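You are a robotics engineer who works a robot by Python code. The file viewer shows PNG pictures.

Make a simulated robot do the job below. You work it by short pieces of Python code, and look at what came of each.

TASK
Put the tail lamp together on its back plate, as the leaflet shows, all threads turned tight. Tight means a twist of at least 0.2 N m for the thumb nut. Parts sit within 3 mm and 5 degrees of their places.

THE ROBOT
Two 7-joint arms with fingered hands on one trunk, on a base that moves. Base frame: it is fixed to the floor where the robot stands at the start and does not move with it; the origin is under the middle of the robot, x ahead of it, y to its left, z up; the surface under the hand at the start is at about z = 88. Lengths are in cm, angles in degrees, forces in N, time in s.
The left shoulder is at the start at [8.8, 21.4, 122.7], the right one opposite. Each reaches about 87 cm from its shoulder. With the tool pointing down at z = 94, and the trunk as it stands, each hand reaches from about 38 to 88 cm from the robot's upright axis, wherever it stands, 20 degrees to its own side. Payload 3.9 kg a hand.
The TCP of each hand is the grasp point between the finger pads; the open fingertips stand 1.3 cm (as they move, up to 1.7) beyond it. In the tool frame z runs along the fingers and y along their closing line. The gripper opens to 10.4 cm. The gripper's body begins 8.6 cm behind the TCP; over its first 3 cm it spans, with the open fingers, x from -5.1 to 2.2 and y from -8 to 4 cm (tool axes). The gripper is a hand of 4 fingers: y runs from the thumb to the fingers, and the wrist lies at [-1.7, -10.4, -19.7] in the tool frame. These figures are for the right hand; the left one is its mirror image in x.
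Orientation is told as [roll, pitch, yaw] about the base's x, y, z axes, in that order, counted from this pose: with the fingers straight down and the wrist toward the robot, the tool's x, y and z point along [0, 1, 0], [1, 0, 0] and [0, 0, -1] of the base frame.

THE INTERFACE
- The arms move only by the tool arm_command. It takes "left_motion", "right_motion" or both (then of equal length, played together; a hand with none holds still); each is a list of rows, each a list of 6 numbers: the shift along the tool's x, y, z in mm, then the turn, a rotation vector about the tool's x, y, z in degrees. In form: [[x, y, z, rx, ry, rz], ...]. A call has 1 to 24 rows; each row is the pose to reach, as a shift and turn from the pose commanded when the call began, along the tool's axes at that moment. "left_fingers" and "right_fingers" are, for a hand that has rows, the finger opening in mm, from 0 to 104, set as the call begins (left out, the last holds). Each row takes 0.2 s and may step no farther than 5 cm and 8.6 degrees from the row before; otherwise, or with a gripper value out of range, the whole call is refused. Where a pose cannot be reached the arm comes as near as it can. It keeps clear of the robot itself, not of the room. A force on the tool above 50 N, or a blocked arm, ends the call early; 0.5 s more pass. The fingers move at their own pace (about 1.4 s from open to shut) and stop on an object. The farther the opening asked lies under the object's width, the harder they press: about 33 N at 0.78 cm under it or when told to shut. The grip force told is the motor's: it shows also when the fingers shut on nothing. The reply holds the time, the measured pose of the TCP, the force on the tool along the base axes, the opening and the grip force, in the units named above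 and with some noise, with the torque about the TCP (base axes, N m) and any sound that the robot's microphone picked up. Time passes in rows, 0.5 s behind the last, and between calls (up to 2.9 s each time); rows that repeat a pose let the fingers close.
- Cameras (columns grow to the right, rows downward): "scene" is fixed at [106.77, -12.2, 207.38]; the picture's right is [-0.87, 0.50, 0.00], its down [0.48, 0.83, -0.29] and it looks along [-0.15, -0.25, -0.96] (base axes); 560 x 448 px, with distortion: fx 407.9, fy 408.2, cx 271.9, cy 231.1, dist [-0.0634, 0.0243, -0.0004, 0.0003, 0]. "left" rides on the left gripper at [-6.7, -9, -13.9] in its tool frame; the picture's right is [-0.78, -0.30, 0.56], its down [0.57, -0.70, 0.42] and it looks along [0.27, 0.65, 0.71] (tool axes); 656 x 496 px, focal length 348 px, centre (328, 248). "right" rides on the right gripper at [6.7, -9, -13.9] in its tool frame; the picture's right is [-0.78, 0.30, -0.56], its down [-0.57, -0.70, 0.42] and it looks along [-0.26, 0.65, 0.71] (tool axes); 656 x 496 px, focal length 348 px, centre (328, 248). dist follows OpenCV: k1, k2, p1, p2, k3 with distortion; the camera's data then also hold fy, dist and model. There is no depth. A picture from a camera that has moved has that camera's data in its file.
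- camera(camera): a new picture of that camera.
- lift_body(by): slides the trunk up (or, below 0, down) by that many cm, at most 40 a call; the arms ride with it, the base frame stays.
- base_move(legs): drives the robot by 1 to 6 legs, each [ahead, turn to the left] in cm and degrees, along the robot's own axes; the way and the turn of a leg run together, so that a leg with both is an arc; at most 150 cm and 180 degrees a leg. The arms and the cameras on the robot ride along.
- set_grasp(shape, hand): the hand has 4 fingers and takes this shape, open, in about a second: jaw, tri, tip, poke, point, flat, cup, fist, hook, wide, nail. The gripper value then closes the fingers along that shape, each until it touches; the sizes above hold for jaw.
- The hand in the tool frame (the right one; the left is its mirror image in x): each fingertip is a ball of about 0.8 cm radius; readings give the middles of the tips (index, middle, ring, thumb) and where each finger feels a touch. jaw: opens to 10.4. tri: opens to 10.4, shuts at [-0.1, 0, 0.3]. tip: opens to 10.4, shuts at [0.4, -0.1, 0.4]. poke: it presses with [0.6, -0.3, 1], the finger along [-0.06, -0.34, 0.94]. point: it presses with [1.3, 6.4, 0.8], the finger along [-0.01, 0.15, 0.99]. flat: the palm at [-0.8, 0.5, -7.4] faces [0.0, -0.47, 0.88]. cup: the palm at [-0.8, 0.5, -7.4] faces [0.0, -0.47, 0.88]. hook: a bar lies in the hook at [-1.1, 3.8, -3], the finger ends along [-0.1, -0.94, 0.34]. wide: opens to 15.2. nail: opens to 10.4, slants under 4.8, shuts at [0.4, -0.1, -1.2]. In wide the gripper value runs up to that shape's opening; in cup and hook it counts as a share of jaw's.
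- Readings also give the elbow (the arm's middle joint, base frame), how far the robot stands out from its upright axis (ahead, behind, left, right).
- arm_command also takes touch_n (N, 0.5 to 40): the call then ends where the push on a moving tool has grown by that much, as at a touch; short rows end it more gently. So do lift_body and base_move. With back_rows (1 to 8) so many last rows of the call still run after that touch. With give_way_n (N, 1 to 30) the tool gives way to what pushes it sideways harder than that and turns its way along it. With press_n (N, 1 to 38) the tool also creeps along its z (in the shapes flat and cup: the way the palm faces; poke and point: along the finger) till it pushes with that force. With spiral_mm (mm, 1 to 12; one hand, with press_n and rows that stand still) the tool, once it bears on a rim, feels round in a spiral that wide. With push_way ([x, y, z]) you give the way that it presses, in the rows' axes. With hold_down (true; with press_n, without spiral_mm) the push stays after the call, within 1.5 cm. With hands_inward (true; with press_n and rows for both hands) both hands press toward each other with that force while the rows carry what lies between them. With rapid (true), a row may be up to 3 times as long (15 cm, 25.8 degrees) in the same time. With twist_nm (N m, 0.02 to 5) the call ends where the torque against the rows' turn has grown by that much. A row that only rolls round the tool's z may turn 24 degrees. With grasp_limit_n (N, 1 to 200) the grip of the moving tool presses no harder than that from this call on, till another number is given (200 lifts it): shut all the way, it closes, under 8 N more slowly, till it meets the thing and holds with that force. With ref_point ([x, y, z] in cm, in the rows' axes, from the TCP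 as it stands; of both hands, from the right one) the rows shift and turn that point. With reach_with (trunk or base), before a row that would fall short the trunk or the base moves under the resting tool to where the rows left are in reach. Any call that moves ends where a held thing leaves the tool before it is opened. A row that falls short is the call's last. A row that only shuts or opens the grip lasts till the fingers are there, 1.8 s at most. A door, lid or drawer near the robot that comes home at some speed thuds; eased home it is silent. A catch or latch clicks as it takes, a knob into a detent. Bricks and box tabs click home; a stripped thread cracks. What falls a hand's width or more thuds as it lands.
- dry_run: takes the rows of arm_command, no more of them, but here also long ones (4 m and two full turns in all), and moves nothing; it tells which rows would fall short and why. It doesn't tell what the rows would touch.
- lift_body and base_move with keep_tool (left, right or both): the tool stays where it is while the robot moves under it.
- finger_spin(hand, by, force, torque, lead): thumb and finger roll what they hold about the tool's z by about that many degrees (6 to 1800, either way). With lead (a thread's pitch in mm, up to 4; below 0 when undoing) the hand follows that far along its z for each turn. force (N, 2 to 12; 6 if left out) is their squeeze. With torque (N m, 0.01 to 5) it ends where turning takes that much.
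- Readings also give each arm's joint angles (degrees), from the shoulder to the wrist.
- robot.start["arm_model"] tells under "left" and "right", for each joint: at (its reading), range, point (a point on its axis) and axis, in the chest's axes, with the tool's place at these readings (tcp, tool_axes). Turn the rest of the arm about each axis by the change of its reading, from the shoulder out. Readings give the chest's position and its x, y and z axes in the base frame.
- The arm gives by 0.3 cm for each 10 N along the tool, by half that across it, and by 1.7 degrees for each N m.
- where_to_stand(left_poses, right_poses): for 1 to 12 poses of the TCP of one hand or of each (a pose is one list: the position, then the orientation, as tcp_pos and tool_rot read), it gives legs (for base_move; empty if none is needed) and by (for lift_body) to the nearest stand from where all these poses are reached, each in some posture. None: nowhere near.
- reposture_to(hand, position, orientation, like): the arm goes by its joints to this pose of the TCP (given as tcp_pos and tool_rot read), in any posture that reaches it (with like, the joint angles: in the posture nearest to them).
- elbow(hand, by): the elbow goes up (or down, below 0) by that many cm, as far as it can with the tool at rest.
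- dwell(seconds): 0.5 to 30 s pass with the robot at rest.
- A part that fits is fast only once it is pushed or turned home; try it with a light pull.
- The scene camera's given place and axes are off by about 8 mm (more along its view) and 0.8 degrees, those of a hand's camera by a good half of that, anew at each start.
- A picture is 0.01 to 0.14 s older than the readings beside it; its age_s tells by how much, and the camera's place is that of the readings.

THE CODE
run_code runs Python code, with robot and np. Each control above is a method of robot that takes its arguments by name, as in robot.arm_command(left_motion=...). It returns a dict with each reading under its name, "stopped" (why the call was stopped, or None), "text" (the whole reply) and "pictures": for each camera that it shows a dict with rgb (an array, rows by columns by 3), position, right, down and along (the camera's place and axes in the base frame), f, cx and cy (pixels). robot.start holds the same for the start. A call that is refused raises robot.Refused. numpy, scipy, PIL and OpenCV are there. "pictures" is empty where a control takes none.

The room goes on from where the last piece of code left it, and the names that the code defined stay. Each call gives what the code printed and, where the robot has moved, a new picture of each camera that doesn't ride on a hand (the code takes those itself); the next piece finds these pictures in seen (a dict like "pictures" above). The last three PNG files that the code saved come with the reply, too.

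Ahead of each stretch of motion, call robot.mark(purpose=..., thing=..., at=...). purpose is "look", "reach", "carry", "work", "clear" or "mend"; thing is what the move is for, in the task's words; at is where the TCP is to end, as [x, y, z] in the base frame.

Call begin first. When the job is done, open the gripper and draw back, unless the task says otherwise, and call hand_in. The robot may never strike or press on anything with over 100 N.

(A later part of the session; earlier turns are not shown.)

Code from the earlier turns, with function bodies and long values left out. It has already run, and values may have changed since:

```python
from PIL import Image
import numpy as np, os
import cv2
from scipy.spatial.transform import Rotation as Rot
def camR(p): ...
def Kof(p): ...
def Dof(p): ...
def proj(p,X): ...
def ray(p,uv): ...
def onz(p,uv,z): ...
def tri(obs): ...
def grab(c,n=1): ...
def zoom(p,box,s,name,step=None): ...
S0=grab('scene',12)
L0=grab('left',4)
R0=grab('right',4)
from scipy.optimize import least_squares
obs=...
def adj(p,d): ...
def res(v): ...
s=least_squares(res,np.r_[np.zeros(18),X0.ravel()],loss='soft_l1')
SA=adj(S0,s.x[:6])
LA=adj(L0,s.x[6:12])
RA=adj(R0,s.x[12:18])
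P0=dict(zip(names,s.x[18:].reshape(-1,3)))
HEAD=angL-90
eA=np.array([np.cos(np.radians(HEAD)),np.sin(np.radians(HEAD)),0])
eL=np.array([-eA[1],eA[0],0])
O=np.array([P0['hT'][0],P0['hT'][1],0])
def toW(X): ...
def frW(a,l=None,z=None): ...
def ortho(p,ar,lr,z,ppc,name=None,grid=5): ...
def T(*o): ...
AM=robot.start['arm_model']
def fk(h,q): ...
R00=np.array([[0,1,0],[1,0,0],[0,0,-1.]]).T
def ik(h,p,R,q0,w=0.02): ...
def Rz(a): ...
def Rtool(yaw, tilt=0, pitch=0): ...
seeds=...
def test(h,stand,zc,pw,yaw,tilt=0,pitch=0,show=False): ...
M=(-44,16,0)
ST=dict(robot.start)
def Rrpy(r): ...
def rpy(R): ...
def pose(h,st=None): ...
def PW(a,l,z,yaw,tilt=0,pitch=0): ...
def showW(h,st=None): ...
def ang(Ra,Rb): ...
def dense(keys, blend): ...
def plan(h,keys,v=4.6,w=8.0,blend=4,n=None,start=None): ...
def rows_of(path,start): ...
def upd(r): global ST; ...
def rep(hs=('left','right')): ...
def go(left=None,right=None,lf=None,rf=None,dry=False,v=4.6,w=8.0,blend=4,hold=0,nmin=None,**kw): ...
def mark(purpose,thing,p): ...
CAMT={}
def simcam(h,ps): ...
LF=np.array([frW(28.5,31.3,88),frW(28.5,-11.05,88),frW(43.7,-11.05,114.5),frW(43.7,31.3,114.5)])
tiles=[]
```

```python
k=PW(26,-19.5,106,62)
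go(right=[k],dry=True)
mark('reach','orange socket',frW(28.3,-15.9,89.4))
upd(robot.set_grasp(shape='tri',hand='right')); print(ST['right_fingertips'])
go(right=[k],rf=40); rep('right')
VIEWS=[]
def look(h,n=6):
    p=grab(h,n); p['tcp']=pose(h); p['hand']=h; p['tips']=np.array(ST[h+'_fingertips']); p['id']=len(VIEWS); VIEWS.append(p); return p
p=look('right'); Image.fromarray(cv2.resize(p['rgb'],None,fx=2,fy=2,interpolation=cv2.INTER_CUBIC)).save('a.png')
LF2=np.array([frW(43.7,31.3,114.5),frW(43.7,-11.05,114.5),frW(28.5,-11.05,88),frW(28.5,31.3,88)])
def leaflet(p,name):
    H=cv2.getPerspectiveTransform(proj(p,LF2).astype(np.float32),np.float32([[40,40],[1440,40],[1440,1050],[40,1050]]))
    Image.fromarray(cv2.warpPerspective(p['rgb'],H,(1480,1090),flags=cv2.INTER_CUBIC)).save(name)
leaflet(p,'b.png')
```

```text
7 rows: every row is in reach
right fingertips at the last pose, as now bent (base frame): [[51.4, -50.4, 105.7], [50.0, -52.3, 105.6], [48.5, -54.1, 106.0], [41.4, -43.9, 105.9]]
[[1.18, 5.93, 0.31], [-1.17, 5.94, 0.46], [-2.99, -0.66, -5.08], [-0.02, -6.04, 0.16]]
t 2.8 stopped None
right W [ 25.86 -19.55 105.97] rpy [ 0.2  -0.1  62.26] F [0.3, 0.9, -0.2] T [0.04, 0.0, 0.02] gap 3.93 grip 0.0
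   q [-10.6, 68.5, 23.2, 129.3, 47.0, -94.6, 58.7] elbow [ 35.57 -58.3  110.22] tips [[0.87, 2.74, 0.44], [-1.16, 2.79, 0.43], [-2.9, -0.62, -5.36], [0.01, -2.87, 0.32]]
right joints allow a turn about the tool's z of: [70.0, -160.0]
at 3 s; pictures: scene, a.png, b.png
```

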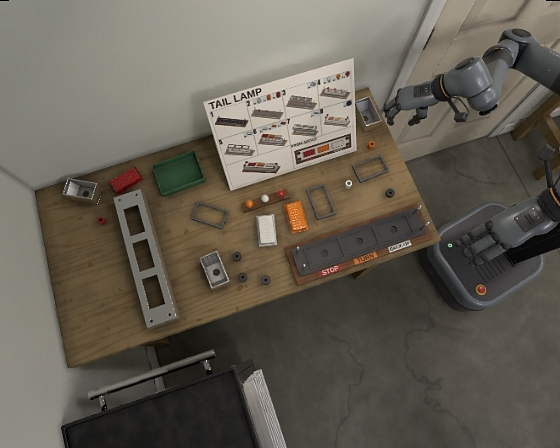

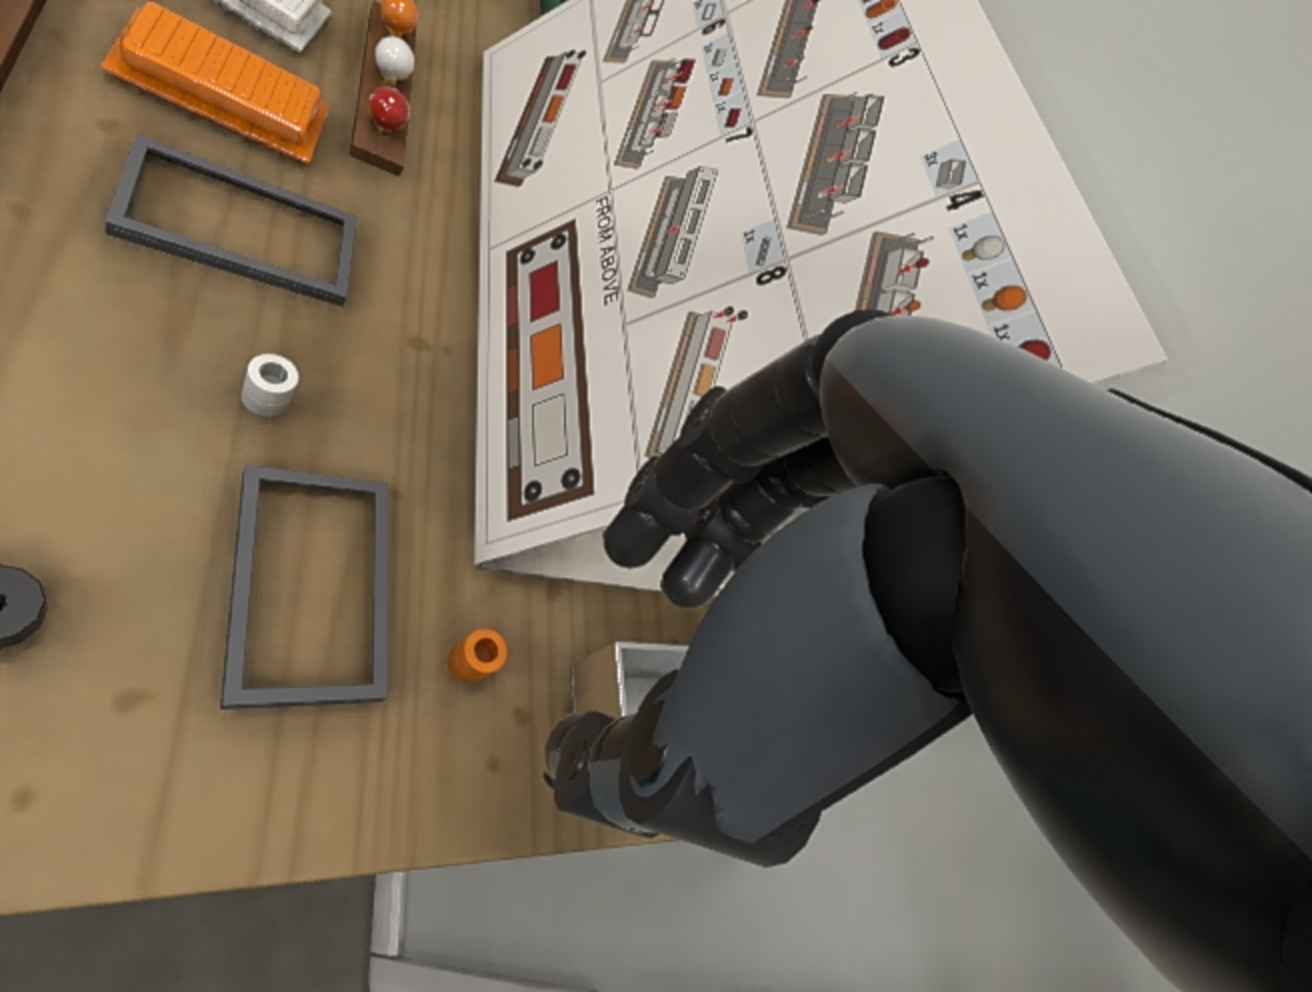

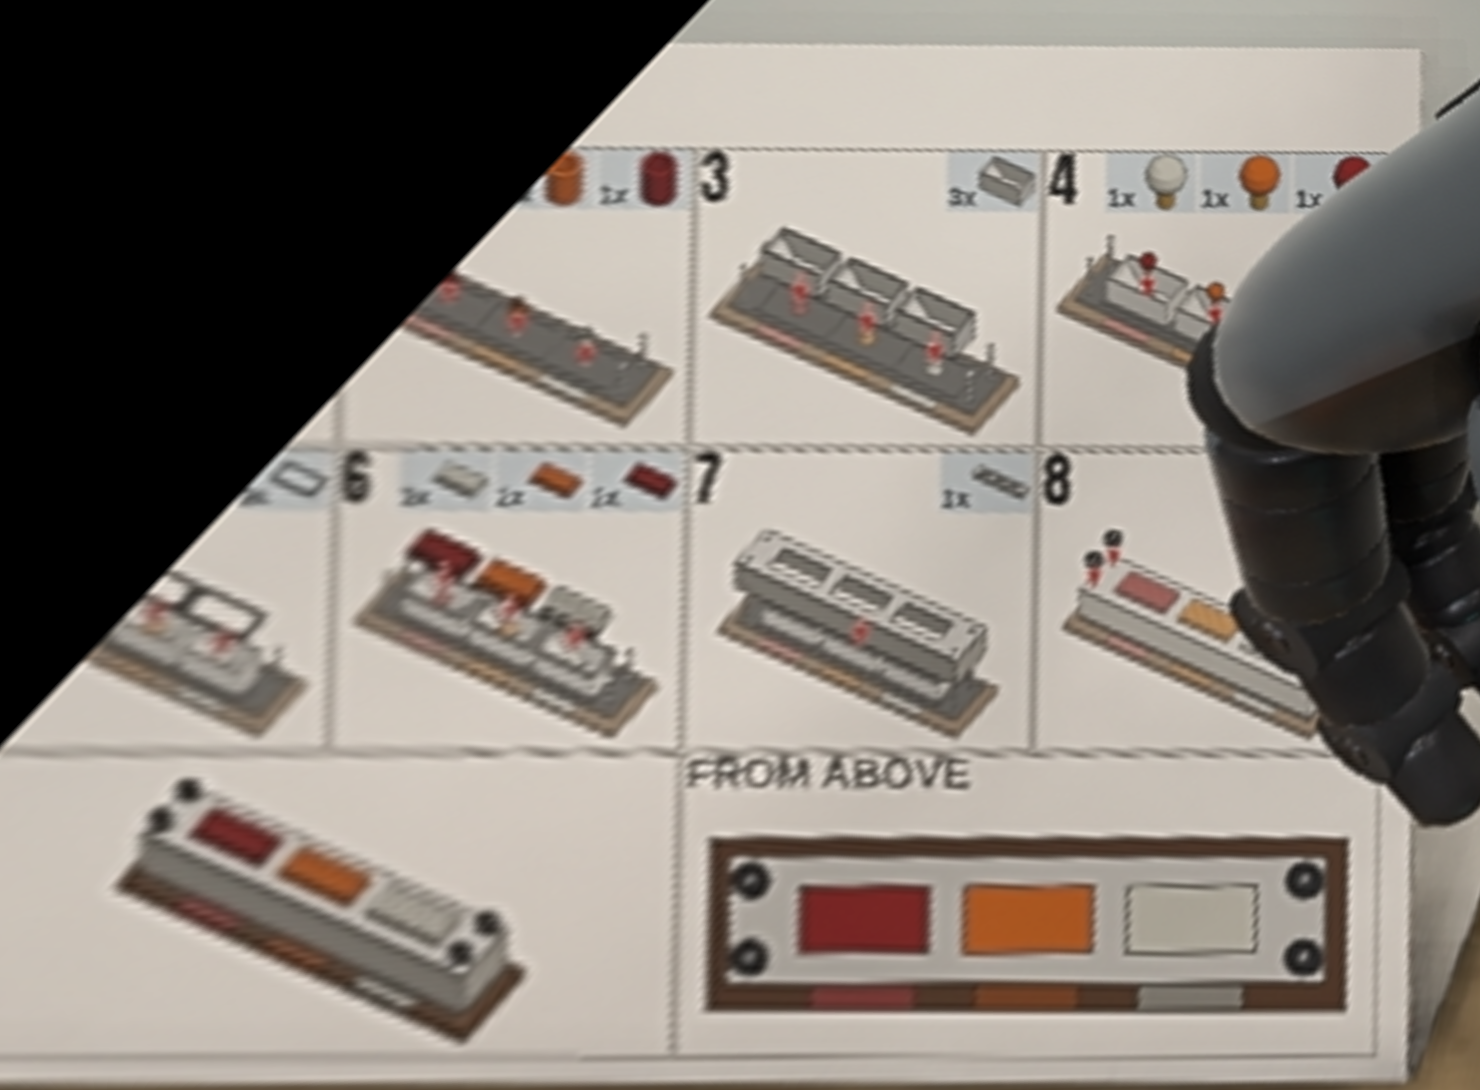

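```python
from scipy.ndimage import map_coordinates
CAL={'scene':s.x[:6].copy(),'left':s.x[6:12].copy(),'right':s.x[12:18].copy()}
for p_,h in ((S0,'scene'),(L0,'left'),(R0,'right')): p_['hand']=h
L0['tcp']=pose('left',robot.start); R0['tcp']=pose('right',robot.start)
def C(p,cal=None): return adj(p,(cal or CAL)[p['hand']])
def frWn(X): X=np.atleast_2d(np.array(X,float)); return O+X[:,:1]*eA+X[:,1:2]*eL+X[:,2:3]*np.array([0,0,1.])
def pW(p,X,cal=None): return proj(C(p,cal),frWn(X))
def zW(p,uv,z): return toW(onz(C(p),uv,z))
def circ(c,r,n=32,a0=0,a1=360):
    t=np.radians(np.linspace(a0,a1,n,endpoint=(a1-a0)<360))
    return np.array(c)+r*np.stack([np.cos(t),np.sin(t),0*t],1),np.stack([-np.sin(t),np.cos(t),0*t],1)
def line(a,b,n=12,m=0.08):
    a=np.array(a,float);b=np.array(b,float); t=np.linspace(m,1-m,n)[:,None]
    return a+(b-a)*t,np.tile((b-a)/np.linalg.norm(b-a),(n,1))
def rectc(c,yaw,Ln,Wd,Rm=None):
    R=Rz(yaw) if Rm is None else Rm
    return [np.array(c)+R@np.array([sx*Ln/2,sy*Wd/2,0]) for sx,sy in ((1,1),(-1,1),(-1,-1),(1,-1))]
def rect(c,yaw,Ln,Wd,n=12,sides=(0,1,2,3),Rm=None):
    # long axis along yaw; sides: 0=+y long, 1=-x short, 2=-y long, 3=+x short
    k=rectc(c,yaw,Ln,Wd,Rm); return cat([line(k[i],k[(i+1)%4],n) for i in sides])
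def cat(cs): return np.vstack([c[0] for c in cs]),np.vstack([c[1] for c in cs])
def meas(p,X,Tn,sr=3,thr=4,pol=0,mask=None):
    uv=pW(p,X); t=pW(p,X+Tn*0.05)-uv; t/=np.linalg.norm(t,axis=1)[:,None]; nn=np.stack([-t[:,1],t[:,0]],1)
    ss=np.arange(-sr-1,sr+1.01,0.25); img=p['rgb'].astype(np.float32); prof=0
    for o in (-1,0,1):
        q=uv[:,None]+ss[None,:,None]*nn[:,None]+o*t[:,None]
        prof=prof+np.stack([map_coordinates(img[...,k],[q[...,1],q[...,0]],order=1,mode='nearest') for k in range(3)],-1)/3
    g=(prof[:,4:]-prof[:,:-4]); s2=ss[2:-2]
    G=np.linalg.norm(g,axis=2) if pol==0 else np.maximum(pol*g.sum(2)/1.73,0)
    Wt=G*np.exp(-0.5*(s2/(sr*1.0))**2); i=Wt.argmax(1); ok=(i>0)&(i<len(s2)-1); d=np.zeros(len(X))
    for j in range(len(X)):
        k=i[j]
        while 0<k<len(s2)-1 and max(G[j,k-1],G[j,k+1])>G[j,k]: k+= 1 if G[j,k+1]>G[j,k-1] else -1
        lo,hi=max(k-3,0),min(k+4,len(s2)); w_=np.maximum(G[j,lo:hi]-0.5*G[j,k],0)+1e-9
        d[j]=(w_*s2[lo:hi]).sum()/w_.sum(); ok[j]&=(G[j,k]>thr)&(0<k<len(s2)-1)
    H_,W_=img.shape[:2]; ok&=(uv[:,0]>3)&(uv[:,0]<W_-4)&(uv[:,1]>3)&(uv[:,1]<H_-4)
    mk=p.get('mask') if mask is None else mask
    if mk is not None: ok&=~mk[np.clip(uv[:,1].round().astype(int),0,H_-1),np.clip(uv[:,0].round().astype(int),0,W_-1)]
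    return uv+d[:,None]*nn,nn,ok
def fit(items,x0,free=None,srs=(4,2.5,1.5),thr=4,prior=None,verbose=True):
    # items: (view, model(x)->(X,T), polarity)
    x=np.array(x0,float); free=list(range(len(x))) if free is None else list(free); xs=x.copy()
    for sr in srs:
        ms=[meas(it[0],*it[1](x),sr=sr,thr=thr,pol=(it[2] if len(it)>2 else 0)) for it in items]
        def f(y):
            z=x.copy(); z[free]=y
            r=[(((pW(it[0],it[1](z)[0])-m[0])*m[1]).sum(1))[m[2]] for it,m in zip(items,ms)]
            if prior is not None: r.append(((z-xs)/np.array(prior))[free]*0.3)
            return np.concatenate(r)
        s_=least_squares(f,x[free],loss='soft_l1',f_scale=0.3); x[free]=s_.x
    fit.last=(items,x,ms)
    if verbose: print('fit',np.round(x,3).tolist(),'n',[int(m[2].sum()) for m in ms],'med px %.2f'%np.median(np.abs(s_.fun)))
    return x
def overlay(p,Xs,name=None,s=5,pad=25,box=None,gain=1.0,pts=None,gamma=1.0):
    uv=pW(p,np.vstack(Xs)); H_,W_=p['rgb'].shape[:2]
    if box is None: box=(max(0,int(uv[:,0].min())-pad),max(0,int(uv[:,1].min())-pad),min(W_,int(uv[:,0].max())+pad),min(H_,int(uv[:,1].max())+pad))
    x0,y0,x1,y1=box; s=min(s,1400/(x1-x0),1200/(y1-y0))
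    src=np.clip(255*(p['rgb'][y0:y1,x0:x1]/255.*gain)**gamma,0,255).astype(np.uint8)
    im=np.ascontiguousarray(cv2.resize(src,None,fx=s,fy=s,interpolation=cv2.INTER_CUBIC))
    cols=[(0,255,0),(255,0,255),(0,200,255),(255,255,0)]
    for i,X in enumerate(Xs):
        for u in pW(p,X): cv2.circle(im,(int((u[0]-x0+.5)*s),int((u[1]-y0+.5)*s)),2,cols[i%4],-1)
    step=20
    for x in range((x0//step+1)*step,x1,step):
        X=int((x-x0+.5)*s); cv2.line(im,(X,0),(X,8),(255,255,0),1); cv2.putText(im,str(x),(X-12,20),0,0.38,(255,255,0),1)
    for y in range((y0//step+1)*step,y1,step):
        Y=int((y-y0+.5)*s); cv2.line(im,(0,Y),(8,Y),(255,255,0),1); cv2.putText(im,str(y),(9,Y+4),0,0.38,(255,255,0),1)
    if name: Image.fromarray(im).save(name)
    return im
def tile(ims,name):
    H_=max(i.shape[0] for i in ims); Image.fromarray(np.hstack([np.pad(i,((0,H_-i.shape[0]),(0,6),(0,0))) for i in ims])).save(name)
V0=VIEWS[0]
sock=lambda x: circ(x[:3],x[3],24)
xo=fit([(V0,sock),(R0,sock),(S0,sock)],[28.3,-15.94,90.0,0.48],srs=(2,1.5,1.5))
xw=fit([(V0,sock),(R0,sock),(S0,sock)],[18.06,-3.79,90.1,0.48],srs=(2,1.5,1.5))
print(tri([(C(V0),(242.75,324.75)),(C(R0),(259.6,352.5)),(C(S0),(371.5,143.3))]))
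print(tri([(C(V0),(136.25,186.25)),(C(R0),(255.5,236)),(C(S0),(348.3,182.7))]))
tile([overlay(v,[circ(x[:3],x[3])[0],circ(x[:3],0.9)[0],circ([x[0],x[1],88],0.9)[0]],s=8,pad=8) for x in (xo,xw) for v in (V0,R0)],'a.png')
zoom(V0,(40,55,210,365),4,'b.png',step=20);
```

```text
fit [28.246, -15.911, 90.146, 0.552] n [19, 24, 24] med px 0.17
fit [18.099, -3.845, 90.145, 0.535] n [16, 24, 24] med px 0.23
(array([ 49.33, -50.58,  90.13]), [2.9777317889116697, 1.7781895072262734, 0.2641549669208714])
(array([ 63.08, -42.83,  90.28]), [2.319870930870272, 1.241654768591476, 0.16269293033335236])
at 3 s; pictures: a.png, b.png
```

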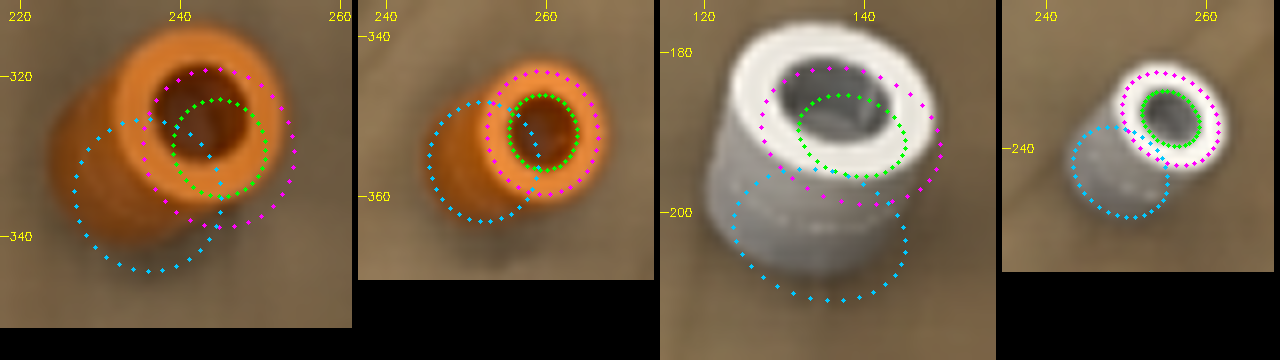

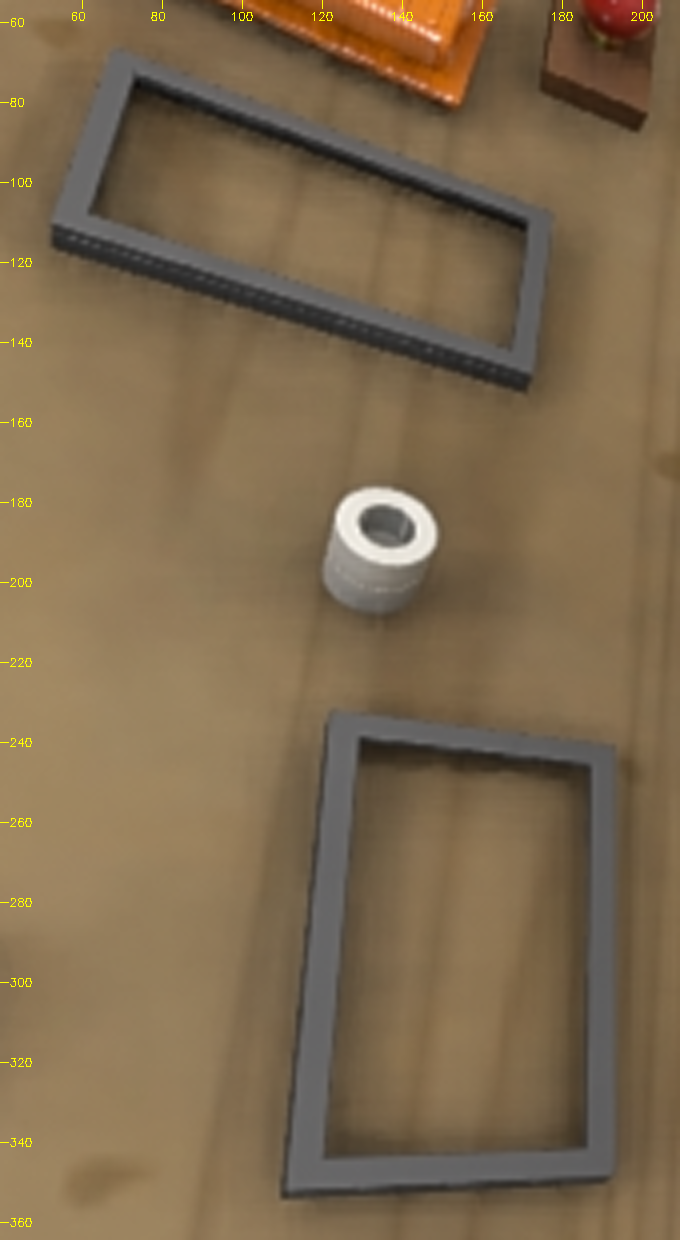

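```python
VW={'S':S0,'L':L0,'R':R0,0:V0}
def addpts(v,d):
    for n,uv in d.items(): obs.setdefault(n,{})[v]=uv
addpts(0,dict(sockO=(242.4,324.7),sockW=(136.1,185.9),bW=(196.75,28.75),bR=(194.75,53.25),g3a=(129.5,239),g3b=(187.25,245.75),g3c=(186.25,341.75),g3d=(120.5,344),
  g2a=(73,73.75),g2b=(171.5,110.5),g2c=(167.75,141.5),g2d=(62,107.75),lfR=(236.75,282.75),lfL=(241.75,25.25),lfTR=(583.75,179.75)))
addpts('R',dict(sockO=(259.7,352.2),g3a=(232.8,262.5),g3b=(259.8,285.2),g3c=(220.2,339.8),g3d=(187.2,314.8),g2a=(264,170),g2b=(303.25,208.25),g2c=(288.75,222.5),g2d=(247.5,181.5),lfR=(275.8,326.5),lfTL=(545.3,162.3)))
addpts('S',dict(lfR=(356,150),lfL=(230,190),lfTR=(352.8,57.5),lfTL=(202.7,101),g3a=(355.3,166.8),g3b=(379.2,157.2),g3c=None) if False else dict(lfR=(356,150),lfL=(230,190),lfTR=(352.8,57.5),lfTL=(202.7,101)))
addpts('L',dict(lfL=(625.75,16.25)))
LEVEL=[['g3a','g3b','g3c','g3d','g2a','g2b','g2c','g2d'],['sockO','sockW'],['hS','hT','hB'],['sSF','sSB','sBF','sBB'],['nutA','nutB','nutC','nutD'],['bO','bW','bR'],['tFL','tFR'],['bdBL','bdFL','bdBR'],['lfL','lfR'],['lfTL','lfTR']]
from scipy.sparse import lil_matrix
PT={}
def bundle(show=True):
    global PT
    ns=[n for n in obs if len(obs[n])>=2]; vs=[v for v in VW if v!='S']
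    Xi=np.array([tri([(C(VW[v]),uv) for v,uv in obs[n].items()])[0] for n in ns])
    hs=['scene','left','right']; nv=len(vs); o1=18; o2=18+6*nv
    byv={v:[(i,obs[n][v]) for i,n in enumerate(ns) if v in obs[n]] for v in VW}
    def f(x,det=False):
        X=x[o2:].reshape(-1,3); r=[]; out={}
        for v,p in VW.items():
            if not byv[v]: continue
            c=adj(p,x[6*hs.index(p['hand']):][:6])
            if v!='S': c=adj(c,x[o1+6*vs.index(v):][:6])
            e=proj(c,X[[i for i,_ in byv[v]]])-np.array([u for _,u in byv[v]]); out[v]=e
            r.append(e.ravel()/(0.4 if v=='S' else 0.5))
        if det: return out
        for g in LEVEL:
            ii=[ns.index(n) for n in g if n in ns]
            if len(ii)>1: r.append((X[ii,2]-X[ii,2].mean())/0.02)
        r.append(x[:6]/[.6,.6,1.,.7,.7,.7]); r.append(x[6:18]/np.tile([.35]*3+[.4]*3,2)); r.append(x[o1:o2]/np.tile([.04]*3+[.07]*3,nv))
        return np.concatenate(r)
    x0=np.r_[np.concatenate([CAL[h] for h in hs]),np.zeros(6*nv),Xi.ravel()]
    s_=least_squares(f,x0,loss='soft_l1',f_scale=1.5)
    for i,h in enumerate(hs): CAL[h]=s_.x[6*i:6*i+6].copy()
    sd=np.sqrt(np.diag(np.linalg.inv(s_.jac.T@s_.jac)))
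    PT=dict(zip(ns,toW(s_.x[o2:].reshape(-1,3))))
    if show:
        for i,h in enumerate(hs): print(h,CAL[h],'+-',sd[6*i:6*i+6])
        for v,e in f(s_.x,True).items():
            n_=np.linalg.norm(e,axis=1); print(v,'rms %.2f'%np.sqrt((n_**2).mean()),'worst',ns[byv[v][n_.argmax()][0]],'%.1f'%n_.max(), '' if v=='S' else s_.x[o1+6*vs.index(v):][:6])
bundle()
for n in PT: print(n,PT[n],end='; ')
sock=lambda x: cat([circ(x[:3],x[3],24),circ(x[:3],x[4],24)])
xo=fit([(V0,sock),(R0,sock)],[*PT['sockO'],0.52,1.0],srs=(1.5,1.5))
xw=fit([(V0,sock),(R0,sock)],[*PT['sockW'],0.52,1.0],srs=(1.5,1.5))
tile([overlay(v,[sock(x)[0],circ([x[0],x[1],88],x[4])[0]],s=8,pad=8) for x in (xo,xw) for v in (V0,R0)],'a.png')
```

```text
scene [-0.13  0.59  0.51  0.99  0.52  0.17] +- [0.48 0.58 0.69 0.27 0.22 0.25]
left [-0.09 -0.07  0.09  0.11 -0.1   0.05] +- [0.26 0.24 0.26 0.23 0.22 0.22]
right [ 0.58 -0.16  0.3   0.28 -0.51  0.5 ] +- [0.27 0.21 0.23 0.19 0.22 0.24]
S rms 0.32 worst bdFL 1.2 
L rms 0.30 worst hB 0.5 [-0. -0.  0.  0. -0.  0.]
R rms 0.50 worst g2a 1.1 [-0.01 -0.01 -0.   -0.03  0.01 -0.05]
0 rms 0.35 worst lfR 0.7 [ 0.01  0.01  0.    0.04 -0.02  0.06]
nutA [-1.68 30.28 89.65]; nutB [ 1.27 36.33 89.65]; nutC [ 7.7  36.11 89.65]; sSF [-2.43 19.15 96.85]; sSB [ 2.78 19.06 96.85]; sBF [ -2.33 -18.34  96.85]; sBB [  2.9  -18.3   96.85]; hS [ 0.24 11.46 90.11]; hT [ 0.3   0.33 90.11]; hB [  0.31 -10.66  90.11]; nutD [ 11.56 -14.68  89.65]; sockW [18.34 -3.4  90.28]; sockO [ 28.57 -15.43  90.28]; bO [21.82 27.58 90.47]; bW [21.85 22.64 90.47]; bR [21.86 17.65 90.47]; bdBL [ 5.62 21.94 89.27]; bdFL [-5.88 22.01 89.27]; bdBR [  5.86 -21.22  89.27]; tFL [-7.19 90.65 88.13]; tFR [ -7.01 -23.73  88.13]; g3a [18.7  -7.86 88.44]; g3b [23.57 -7.52 88.44]; g3c [ 24.24 -16.71  88.44]; g3d [ 19.36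 -17.06  88.44]; g2a [11.38  9.11 88.44]; g2b [20.52  9.15 88.44]; g2c [20.56  4.5  88.44]; g2d [11.41  4.45 88.44]; lfR [ 28.63 -10.64  88.59]; lfL [28.49 31.78 88.59]; lfTR [ 43.78 -10.55 114.76]; lfTL [ 43.72  31.71 114.77]; fit [28.711, -15.255, 89.869, 0.566, 1.01] n [48, 48] med px 0.07
fit [18.385, -2.782, 89.437, 0.57, 1.043] n [48, 48] med px 0.08
at 3 s; pictures: a.png
```

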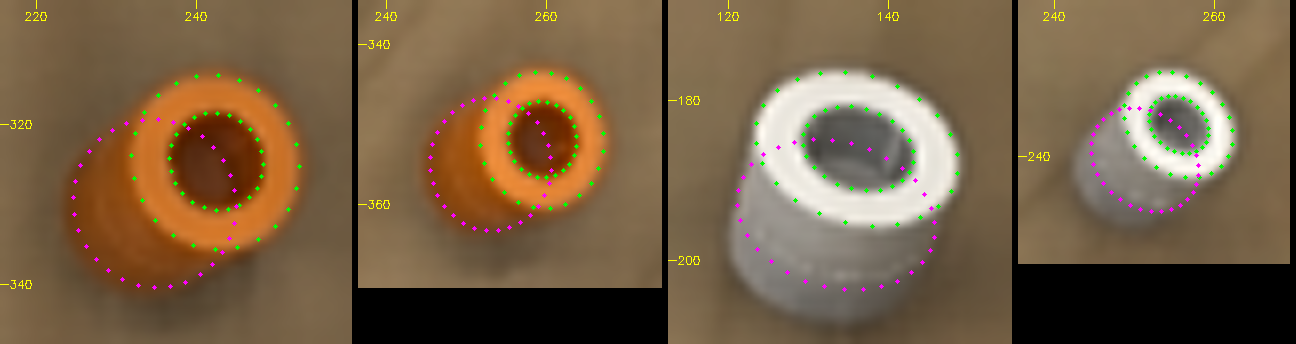

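```python
def sph(p,cW,r,n=24,a0=0,a1=360):
    o=toW(C(p)['position']); d=np.array(cW)-o; D=np.linalg.norm(d); d/=D
    rt=C(p)['right']; e1=np.array([rt@eA,rt@eL,rt[2]]); e1-=d*(e1@d); e1/=np.linalg.norm(e1); e2=np.cross(d,e1)
    t=np.radians(np.linspace(a0,a1,n,endpoint=(a1-a0)<360))[:,None]; rr=r*np.sqrt(1-(r/D)**2)
    return np.array(cW)-d*r*r/D+rr*(np.cos(t)*e1+np.sin(t)*e2),-np.sin(t)*e1+np.cos(t)*e2
def tipsW(p): return toW(p['tcp'][0]+p['tips']@p['tcp'][1].T)
R0['tips']=np.array(robot.start['right_fingertips']); L0['tips']=np.array(robot.start['left_fingertips'])
tile([overlay(v,[sph(v,t,0.8)[0] for t in tipsW(v)[[0,1,3]]],s=4,pad=15,gain=1.5,gamma=0.7) for v in (V0,R0,L0)],'a.png')
```

```text
at 3 s; pictures: a.png
```

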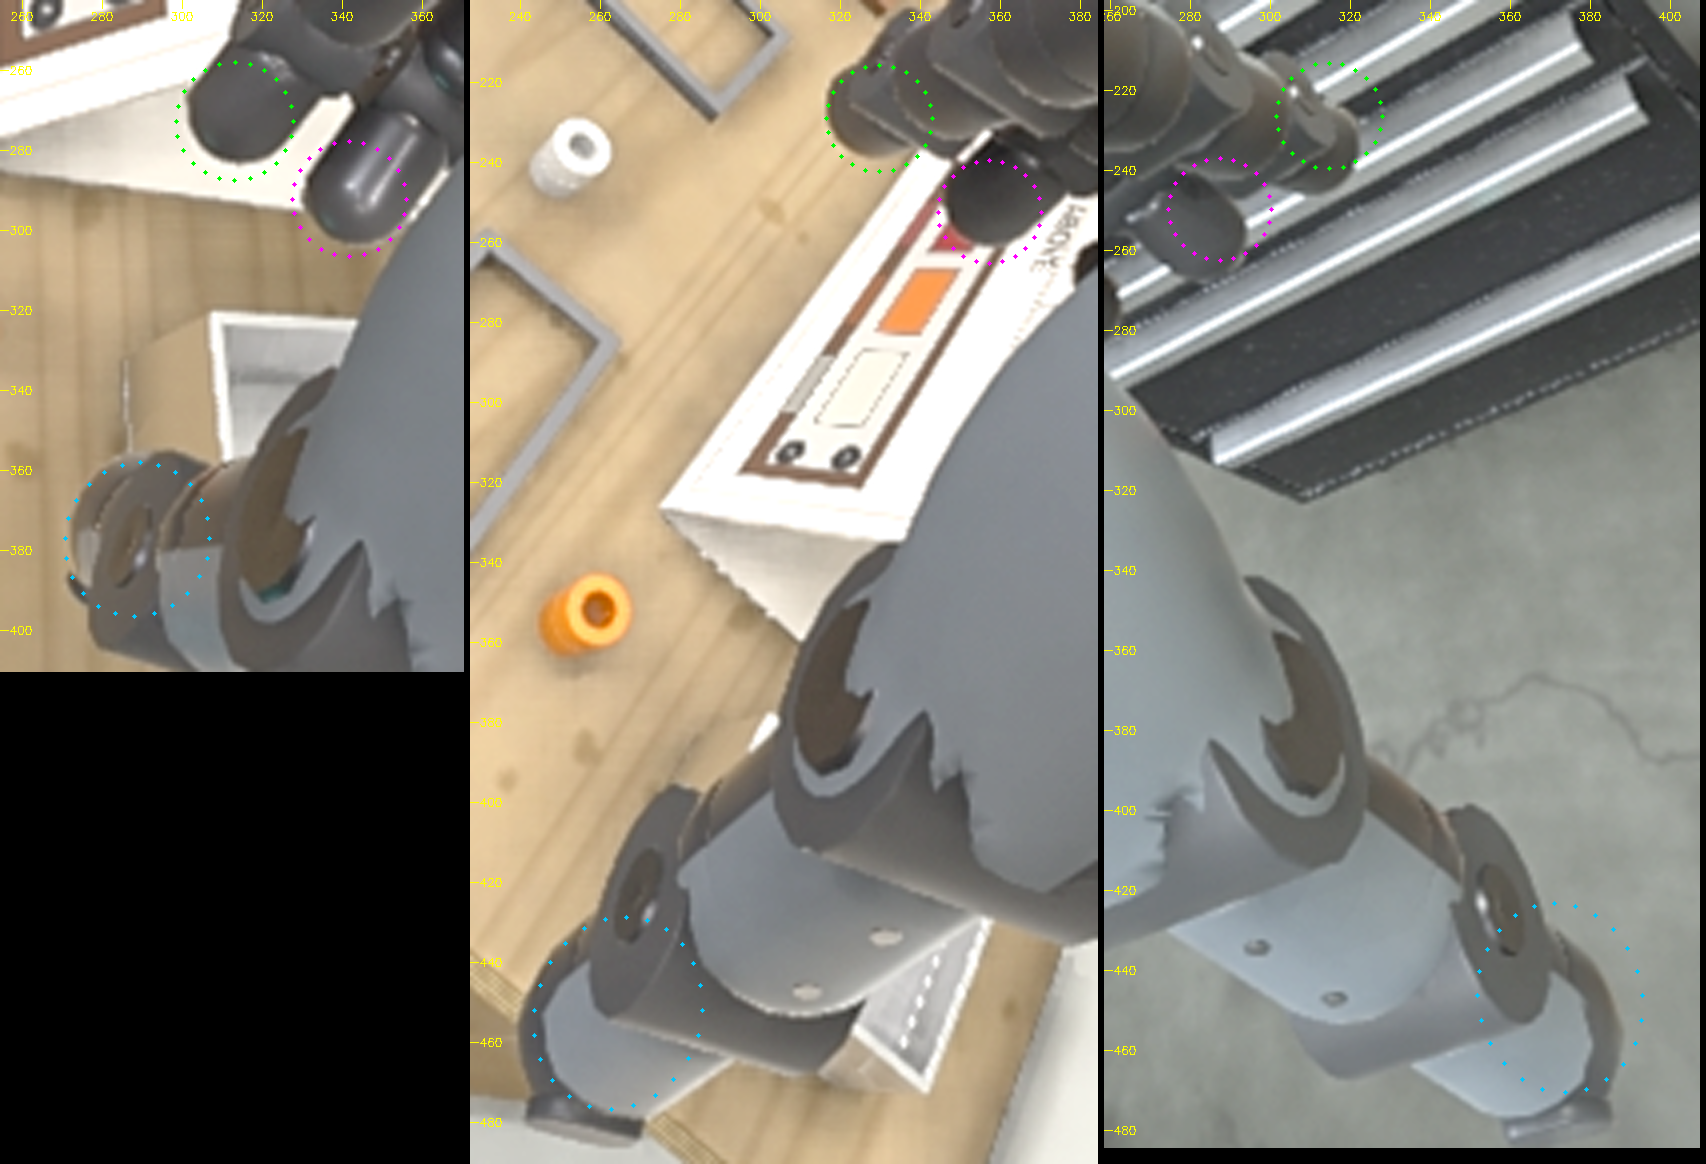

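```python
TIPOBS={0:[(0,(315,269.5)),(1,(343.5,290))],'R':[(0,(329,226)),(1,(358,248.25))],'L':[(0,(309.5,232.5)),(1,(281.75,255.25))]}
def bundle(show=True):
    global PT
    ns=[n for n in obs if len(obs[n])>=2]; vs=[v for v in VW if v!='S']
    Xi=np.array([tri([(C(VW[v]),uv) for v,uv in obs[n].items()])[0] for n in ns])
    hs=['scene','left','right']; nv=len(vs); o1=21; o2=21+6*nv
    byv={v:[(i,obs[n][v]) for i,n in enumerate(ns) if v in obs[n]] for v in VW}
    def f(x,det=False):
        X=x[o2:].reshape(-1,3); r=[]; out={}
        for v,p in VW.items():
            c=adj(p,x[6*hs.index(p['hand']):][:6])
            for i,uv in TIPOBS.get(v,[]):
                off=x[18:21]*([1,1,1] if p['hand']=='right' else [-1,1,1])
                r.append((proj(c,p['tcp'][0]+p['tcp'][1]@(p['tips'][i]+off))[0]-uv)/1.0)
            if not byv[v]: continue
            if v!='S': c=adj(c,x[o1+6*vs.index(v):][:6])
            e=proj(c,X[[i for i,_ in byv[v]]])-np.array([u for _,u in byv[v]]); out[v]=e
            r.append(e.ravel()/(0.4 if v=='S' else 0.5))
        if det: return out
        for g in LEVEL:
            ii=[ns.index(n) for n in g if n in ns]
            if len(ii)>1: r.append((X[ii,2]-X[ii,2].mean())/0.02)
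        r.append(x[:6]/[.6,.6,1.,.7,.7,.7]); r.append(x[6:18]/np.tile([.35]*3+[.4]*3,2)); r.append(x[18:21]/[.04,.07,.1]); r.append(x[o1:o2]/np.tile([.04]*3+[.07]*3,nv))
        return np.concatenate(r)
    x0=np.r_[np.concatenate([CAL[h] for h in hs]),np.zeros(3+6*nv),Xi.ravel()]
    s_=least_squares(f,x0,loss='soft_l1',f_scale=2)
    for i,h in enumerate(hs): CAL[h]=s_.x[6*i:6*i+6].copy()
    sd=np.sqrt(np.diag(np.linalg.inv(s_.jac.T@s_.jac)))
    PT=dict(zip(ns,toW(s_.x[o2:].reshape(-1,3))))
    if show:
        for i,h in enumerate(hs): print(h,CAL[h],'+-',sd[6*i:6*i+6])
        print('tipoff',s_.x[18:21])
        for v,e in f(s_.x,True).items():
            n_=np.linalg.norm(e,axis=1); print(v,'rms %.2f'%np.sqrt((n_**2).mean()),'worst',ns[byv[v][n_.argmax()][0]],'%.1f'%n_.max(), '' if v=='S' else s_.x[o1+6*vs.index(v):][:6])
bundle()
for n in ('sockO','sockW','hS','hT','hB','tFR','g3a'): print(n,PT[n])
so=PT['sockO']
mark('reach','orange socket',frW(so[0],so[1],89.7))
go(right=[PW(so[0]-0.3,so[1]-0.4,98,62),PW(so[0],so[1],93.5,62)]); rep('right')
V1=look('right')
overlay(V1,[circ(so,1.0)[0],np.array([PT[n] for n in PT if n[0] in 'gsl' and PT[n][2]<92 and PT[n][1]<12])],'a.png',s=2,box=(0,0,656,496));
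```

```text
scene [-0.33  0.33  1.2   0.93  0.44 -0.19] +- [0.46 0.48 0.49 0.23 0.22 0.19]
left [ 0.16 -0.37  0.23  0.01 -0.23 -0.31] +- [0.12 0.1  0.2  0.21 0.21 0.15]
right [ 0.52 -0.03  0.54  0.44 -0.64  0.15] +- [0.1  0.1  0.14 0.17 0.2  0.16]
tipoff [-0.01  0.   -0.03]
S rms 0.32 worst bdFL 1.1 
L rms 0.31 worst hB 0.6 [-0.    0.01  0.    0.01  0.   -0.01]
R rms 0.49 worst g2a 1.0 [-0.01 -0.01 -0.   -0.03  0.02 -0.05]
0 rms 0.38 worst lfR 0.8 [ 0.02 -0.    0.01  0.03 -0.03  0.07]
sockO [ 28.66 -15.5   90.19]
sockW [18.56 -3.45 90.19]
hS [ 0.63 11.49 90.06]
hT [ 0.62  0.41 90.06]
hB [  0.56 -10.54  90.06]
tFR [ -6.83 -23.55  87.97]
g3a [18.89 -7.92 88.42]
t 4.2 stopped None
right W [ 28.7  -15.5   93.42] rpy [-0.3   0.2  61.66] F [0.1, 0.1, -0.4] T [0.03, 0.01, 0.0] gap 3.95 grip 0.1
   q [-10.9, 64.9, 6.2, 116.2, 34.5, -76.5, 59.1] elbow [ 34.31 -58.64 107.64] tips [[0.95, 2.89, 0.32], [-1.16, 2.79, 0.43], [-2.9, -0.62, -5.36], [0.01, -2.87, 0.32]]
right joints allow a turn about the tool's z of: [110.0, -220.0]
at 4 s; pictures: scene, a.png
```

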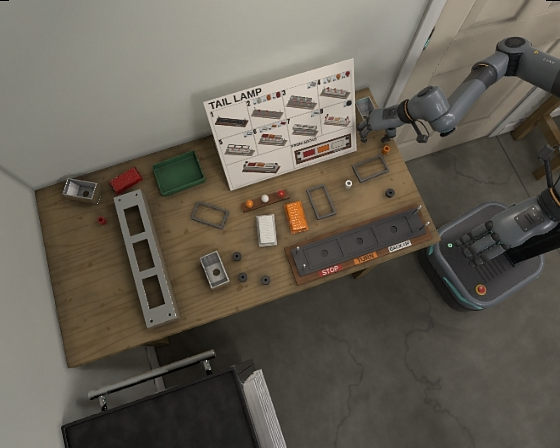

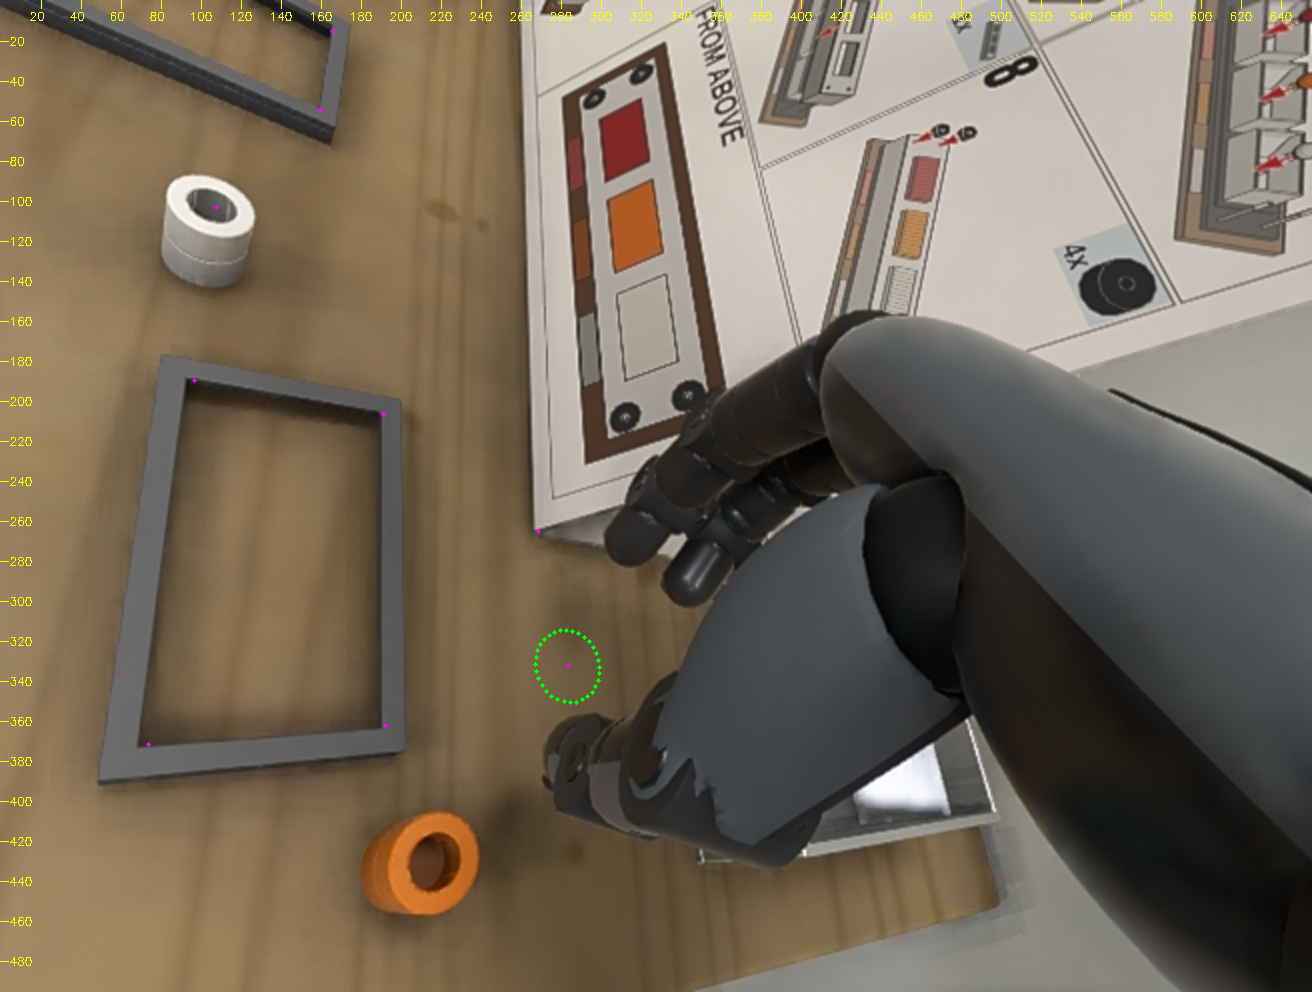

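```python
S1=grab('scene',12); S1['hand']='scene'
a=zoom(S0,(330,90,440,210),6,'t.png'); b=zoom(S1,(330,90,440,210),6,'t.png'); tile([a,b],'a.png')
g0=S0['rgb'].astype(float); g1=S1['rgb'].astype(float); g1*=g0.mean()/g1.mean()
Image.fromarray(cv2.resize(np.clip(np.abs(g0-g1)*4,0,255).astype(np.uint8),None,fx=2,fy=2)).save('b.png')
print(zW(V1,(217.5,430.5),90.15),zW(S1,(386.5,148.5),90.15))
zoom(V1,(30,0,290,480),2.6 if False else 3,'c.png',step=20);
```

```text
[ 25.11 -19.96  90.15] [ 25.46 -19.32  90.15]
at 4 s; pictures: a.png, b.png, c.png
```

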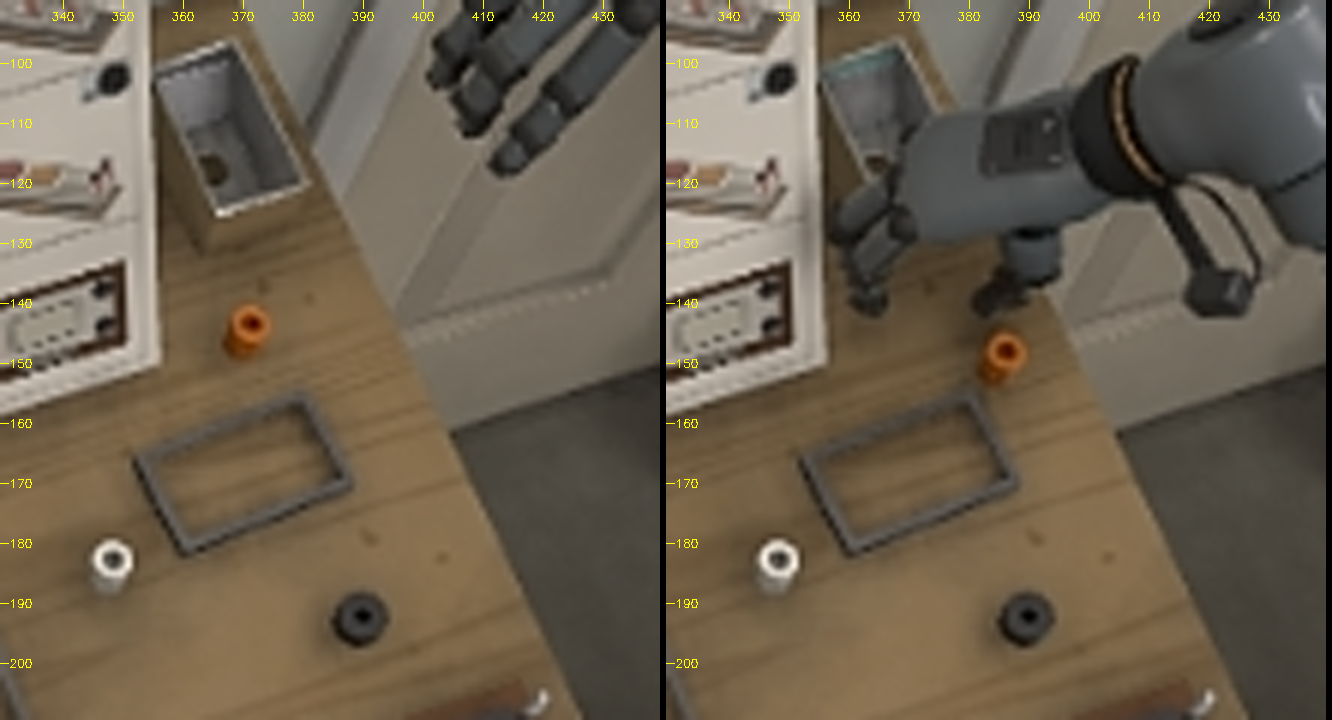

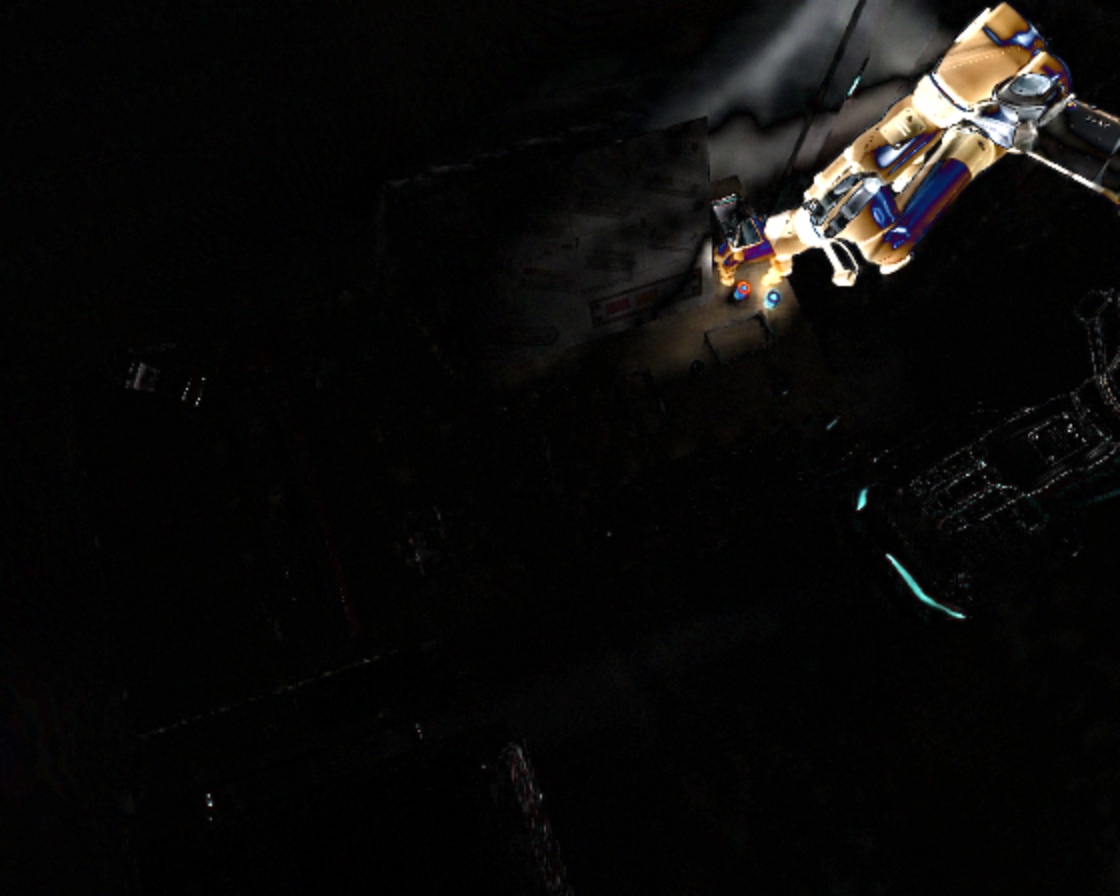

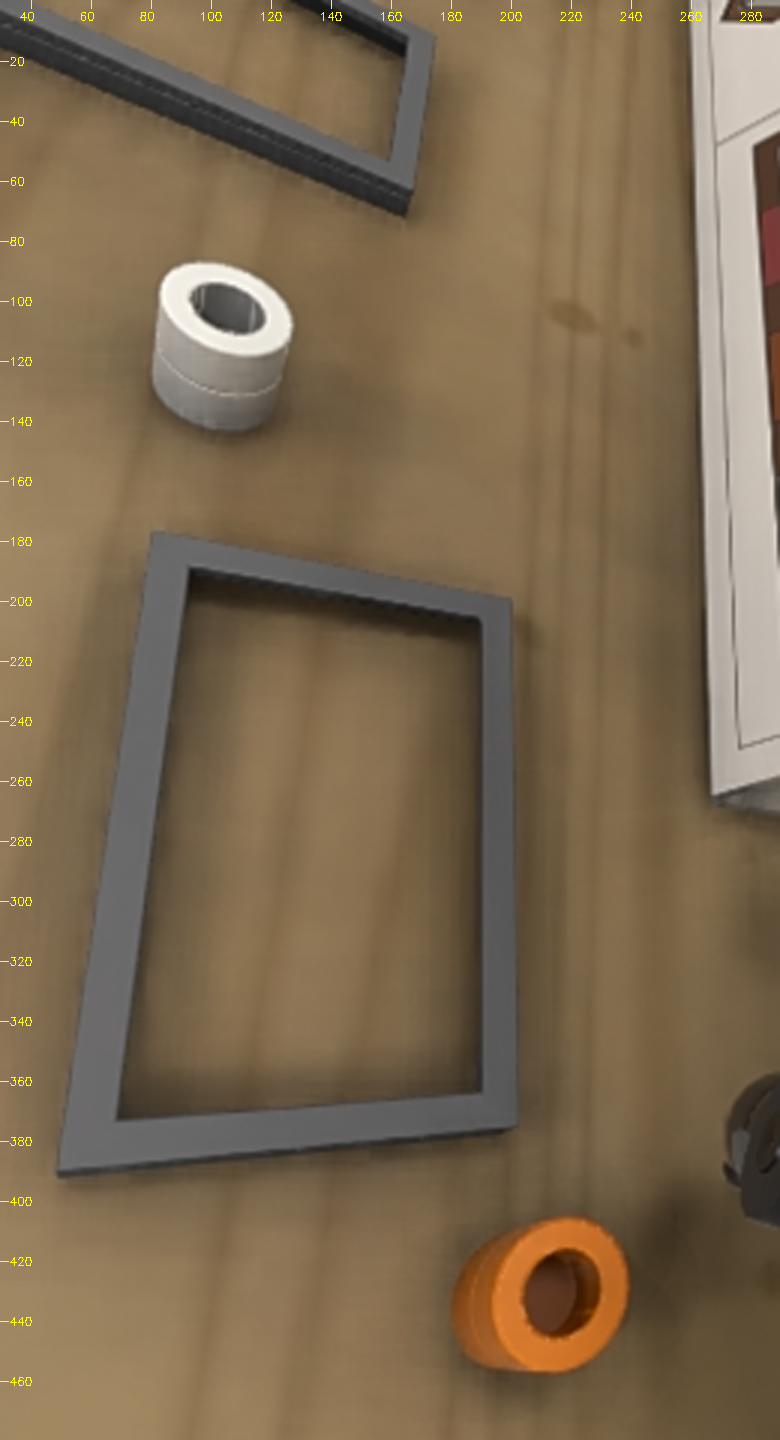

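```python
VW[1]=V1
addpts(1,dict(g3a=(92.8,188.8),g3b=(189.8,205.8),g3c=(190.2,363.8),g3d=(68.5,372.8),g2b=(165.5,12.2),g2c=(159.5,52.5),sockW=(105.2,102.2),lfR=(266.5,264.5),sockO2=(216.8,430.2)))
addpts('S',dict(sockO2=(386.3,148)))
LEVEL[1].append('sockO2')
bundle()
for n in ('sockO2','sockW','hS','hT','hB','tFR','g3a','lfR'): print(n,PT[n])
xo=fit([(V1,sock)],[*PT['sockO2'],0.55,1.0],free=[0,1,3,4],srs=(2,1.5))
xw=fit([(V1,sock)],[*PT['sockW'],0.55,1.0],free=[0,1,3,4],srs=(2,1.5))
tile([overlay(V1,[sock(x)[0],circ([x[0],x[1],88],x[4])[0]],s=8,pad=8) for x in (xo,xw)],'a.png')
```

```text
scene [-0.37  0.39  1.58  0.93  0.34 -0.13] +- [0.46 0.48 0.42 0.23 0.21 0.17]
left [ 0.17 -0.41  0.25  0.12 -0.19 -0.35] +- [0.11 0.1  0.19 0.2  0.2  0.13]
right [ 0.62 -0.01  0.64  0.36 -0.4   0.21] +- [0.09 0.09 0.13 0.14 0.15 0.15]
tipoff [-0.01  0.01 -0.03]
S rms 0.52 worst sockO2 2.1 
L rms 0.33 worst hB 0.5 [-0.    0.01  0.    0.02 -0.   -0.01]
R rms 0.54 worst g2c 1.3 [-0.01 -0.02 -0.   -0.04 -0.01 -0.1 ]
0 rms 0.38 worst lfR 0.9 [ 0.    0.01 -0.01  0.05 -0.01  0.03]
1 rms 0.23 worst g2c 0.4 [ 0.02  0.    0.02 -0.01  0.    0.07]
sockO2 [ 25.16 -19.91  90.21]
sockW [18.49 -3.49 90.21]
hS [ 0.55 11.37 90.13]
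hT [ 0.55  0.33 90.13]
hB [  0.51 -10.59  90.13]
tFR [ -6.86 -23.58  88.01]
g3a [18.79 -8.19 88.86]
lfR [ 28.63 -10.73  88.55]
fit [25.134, -19.921, 90.206, 0.577, 0.996] n [48] med px 0.12
fit [18.501, -3.484, 90.209, 0.567, 1.01] n [48] med px 0.09
at 4 s; pictures: a.png
```

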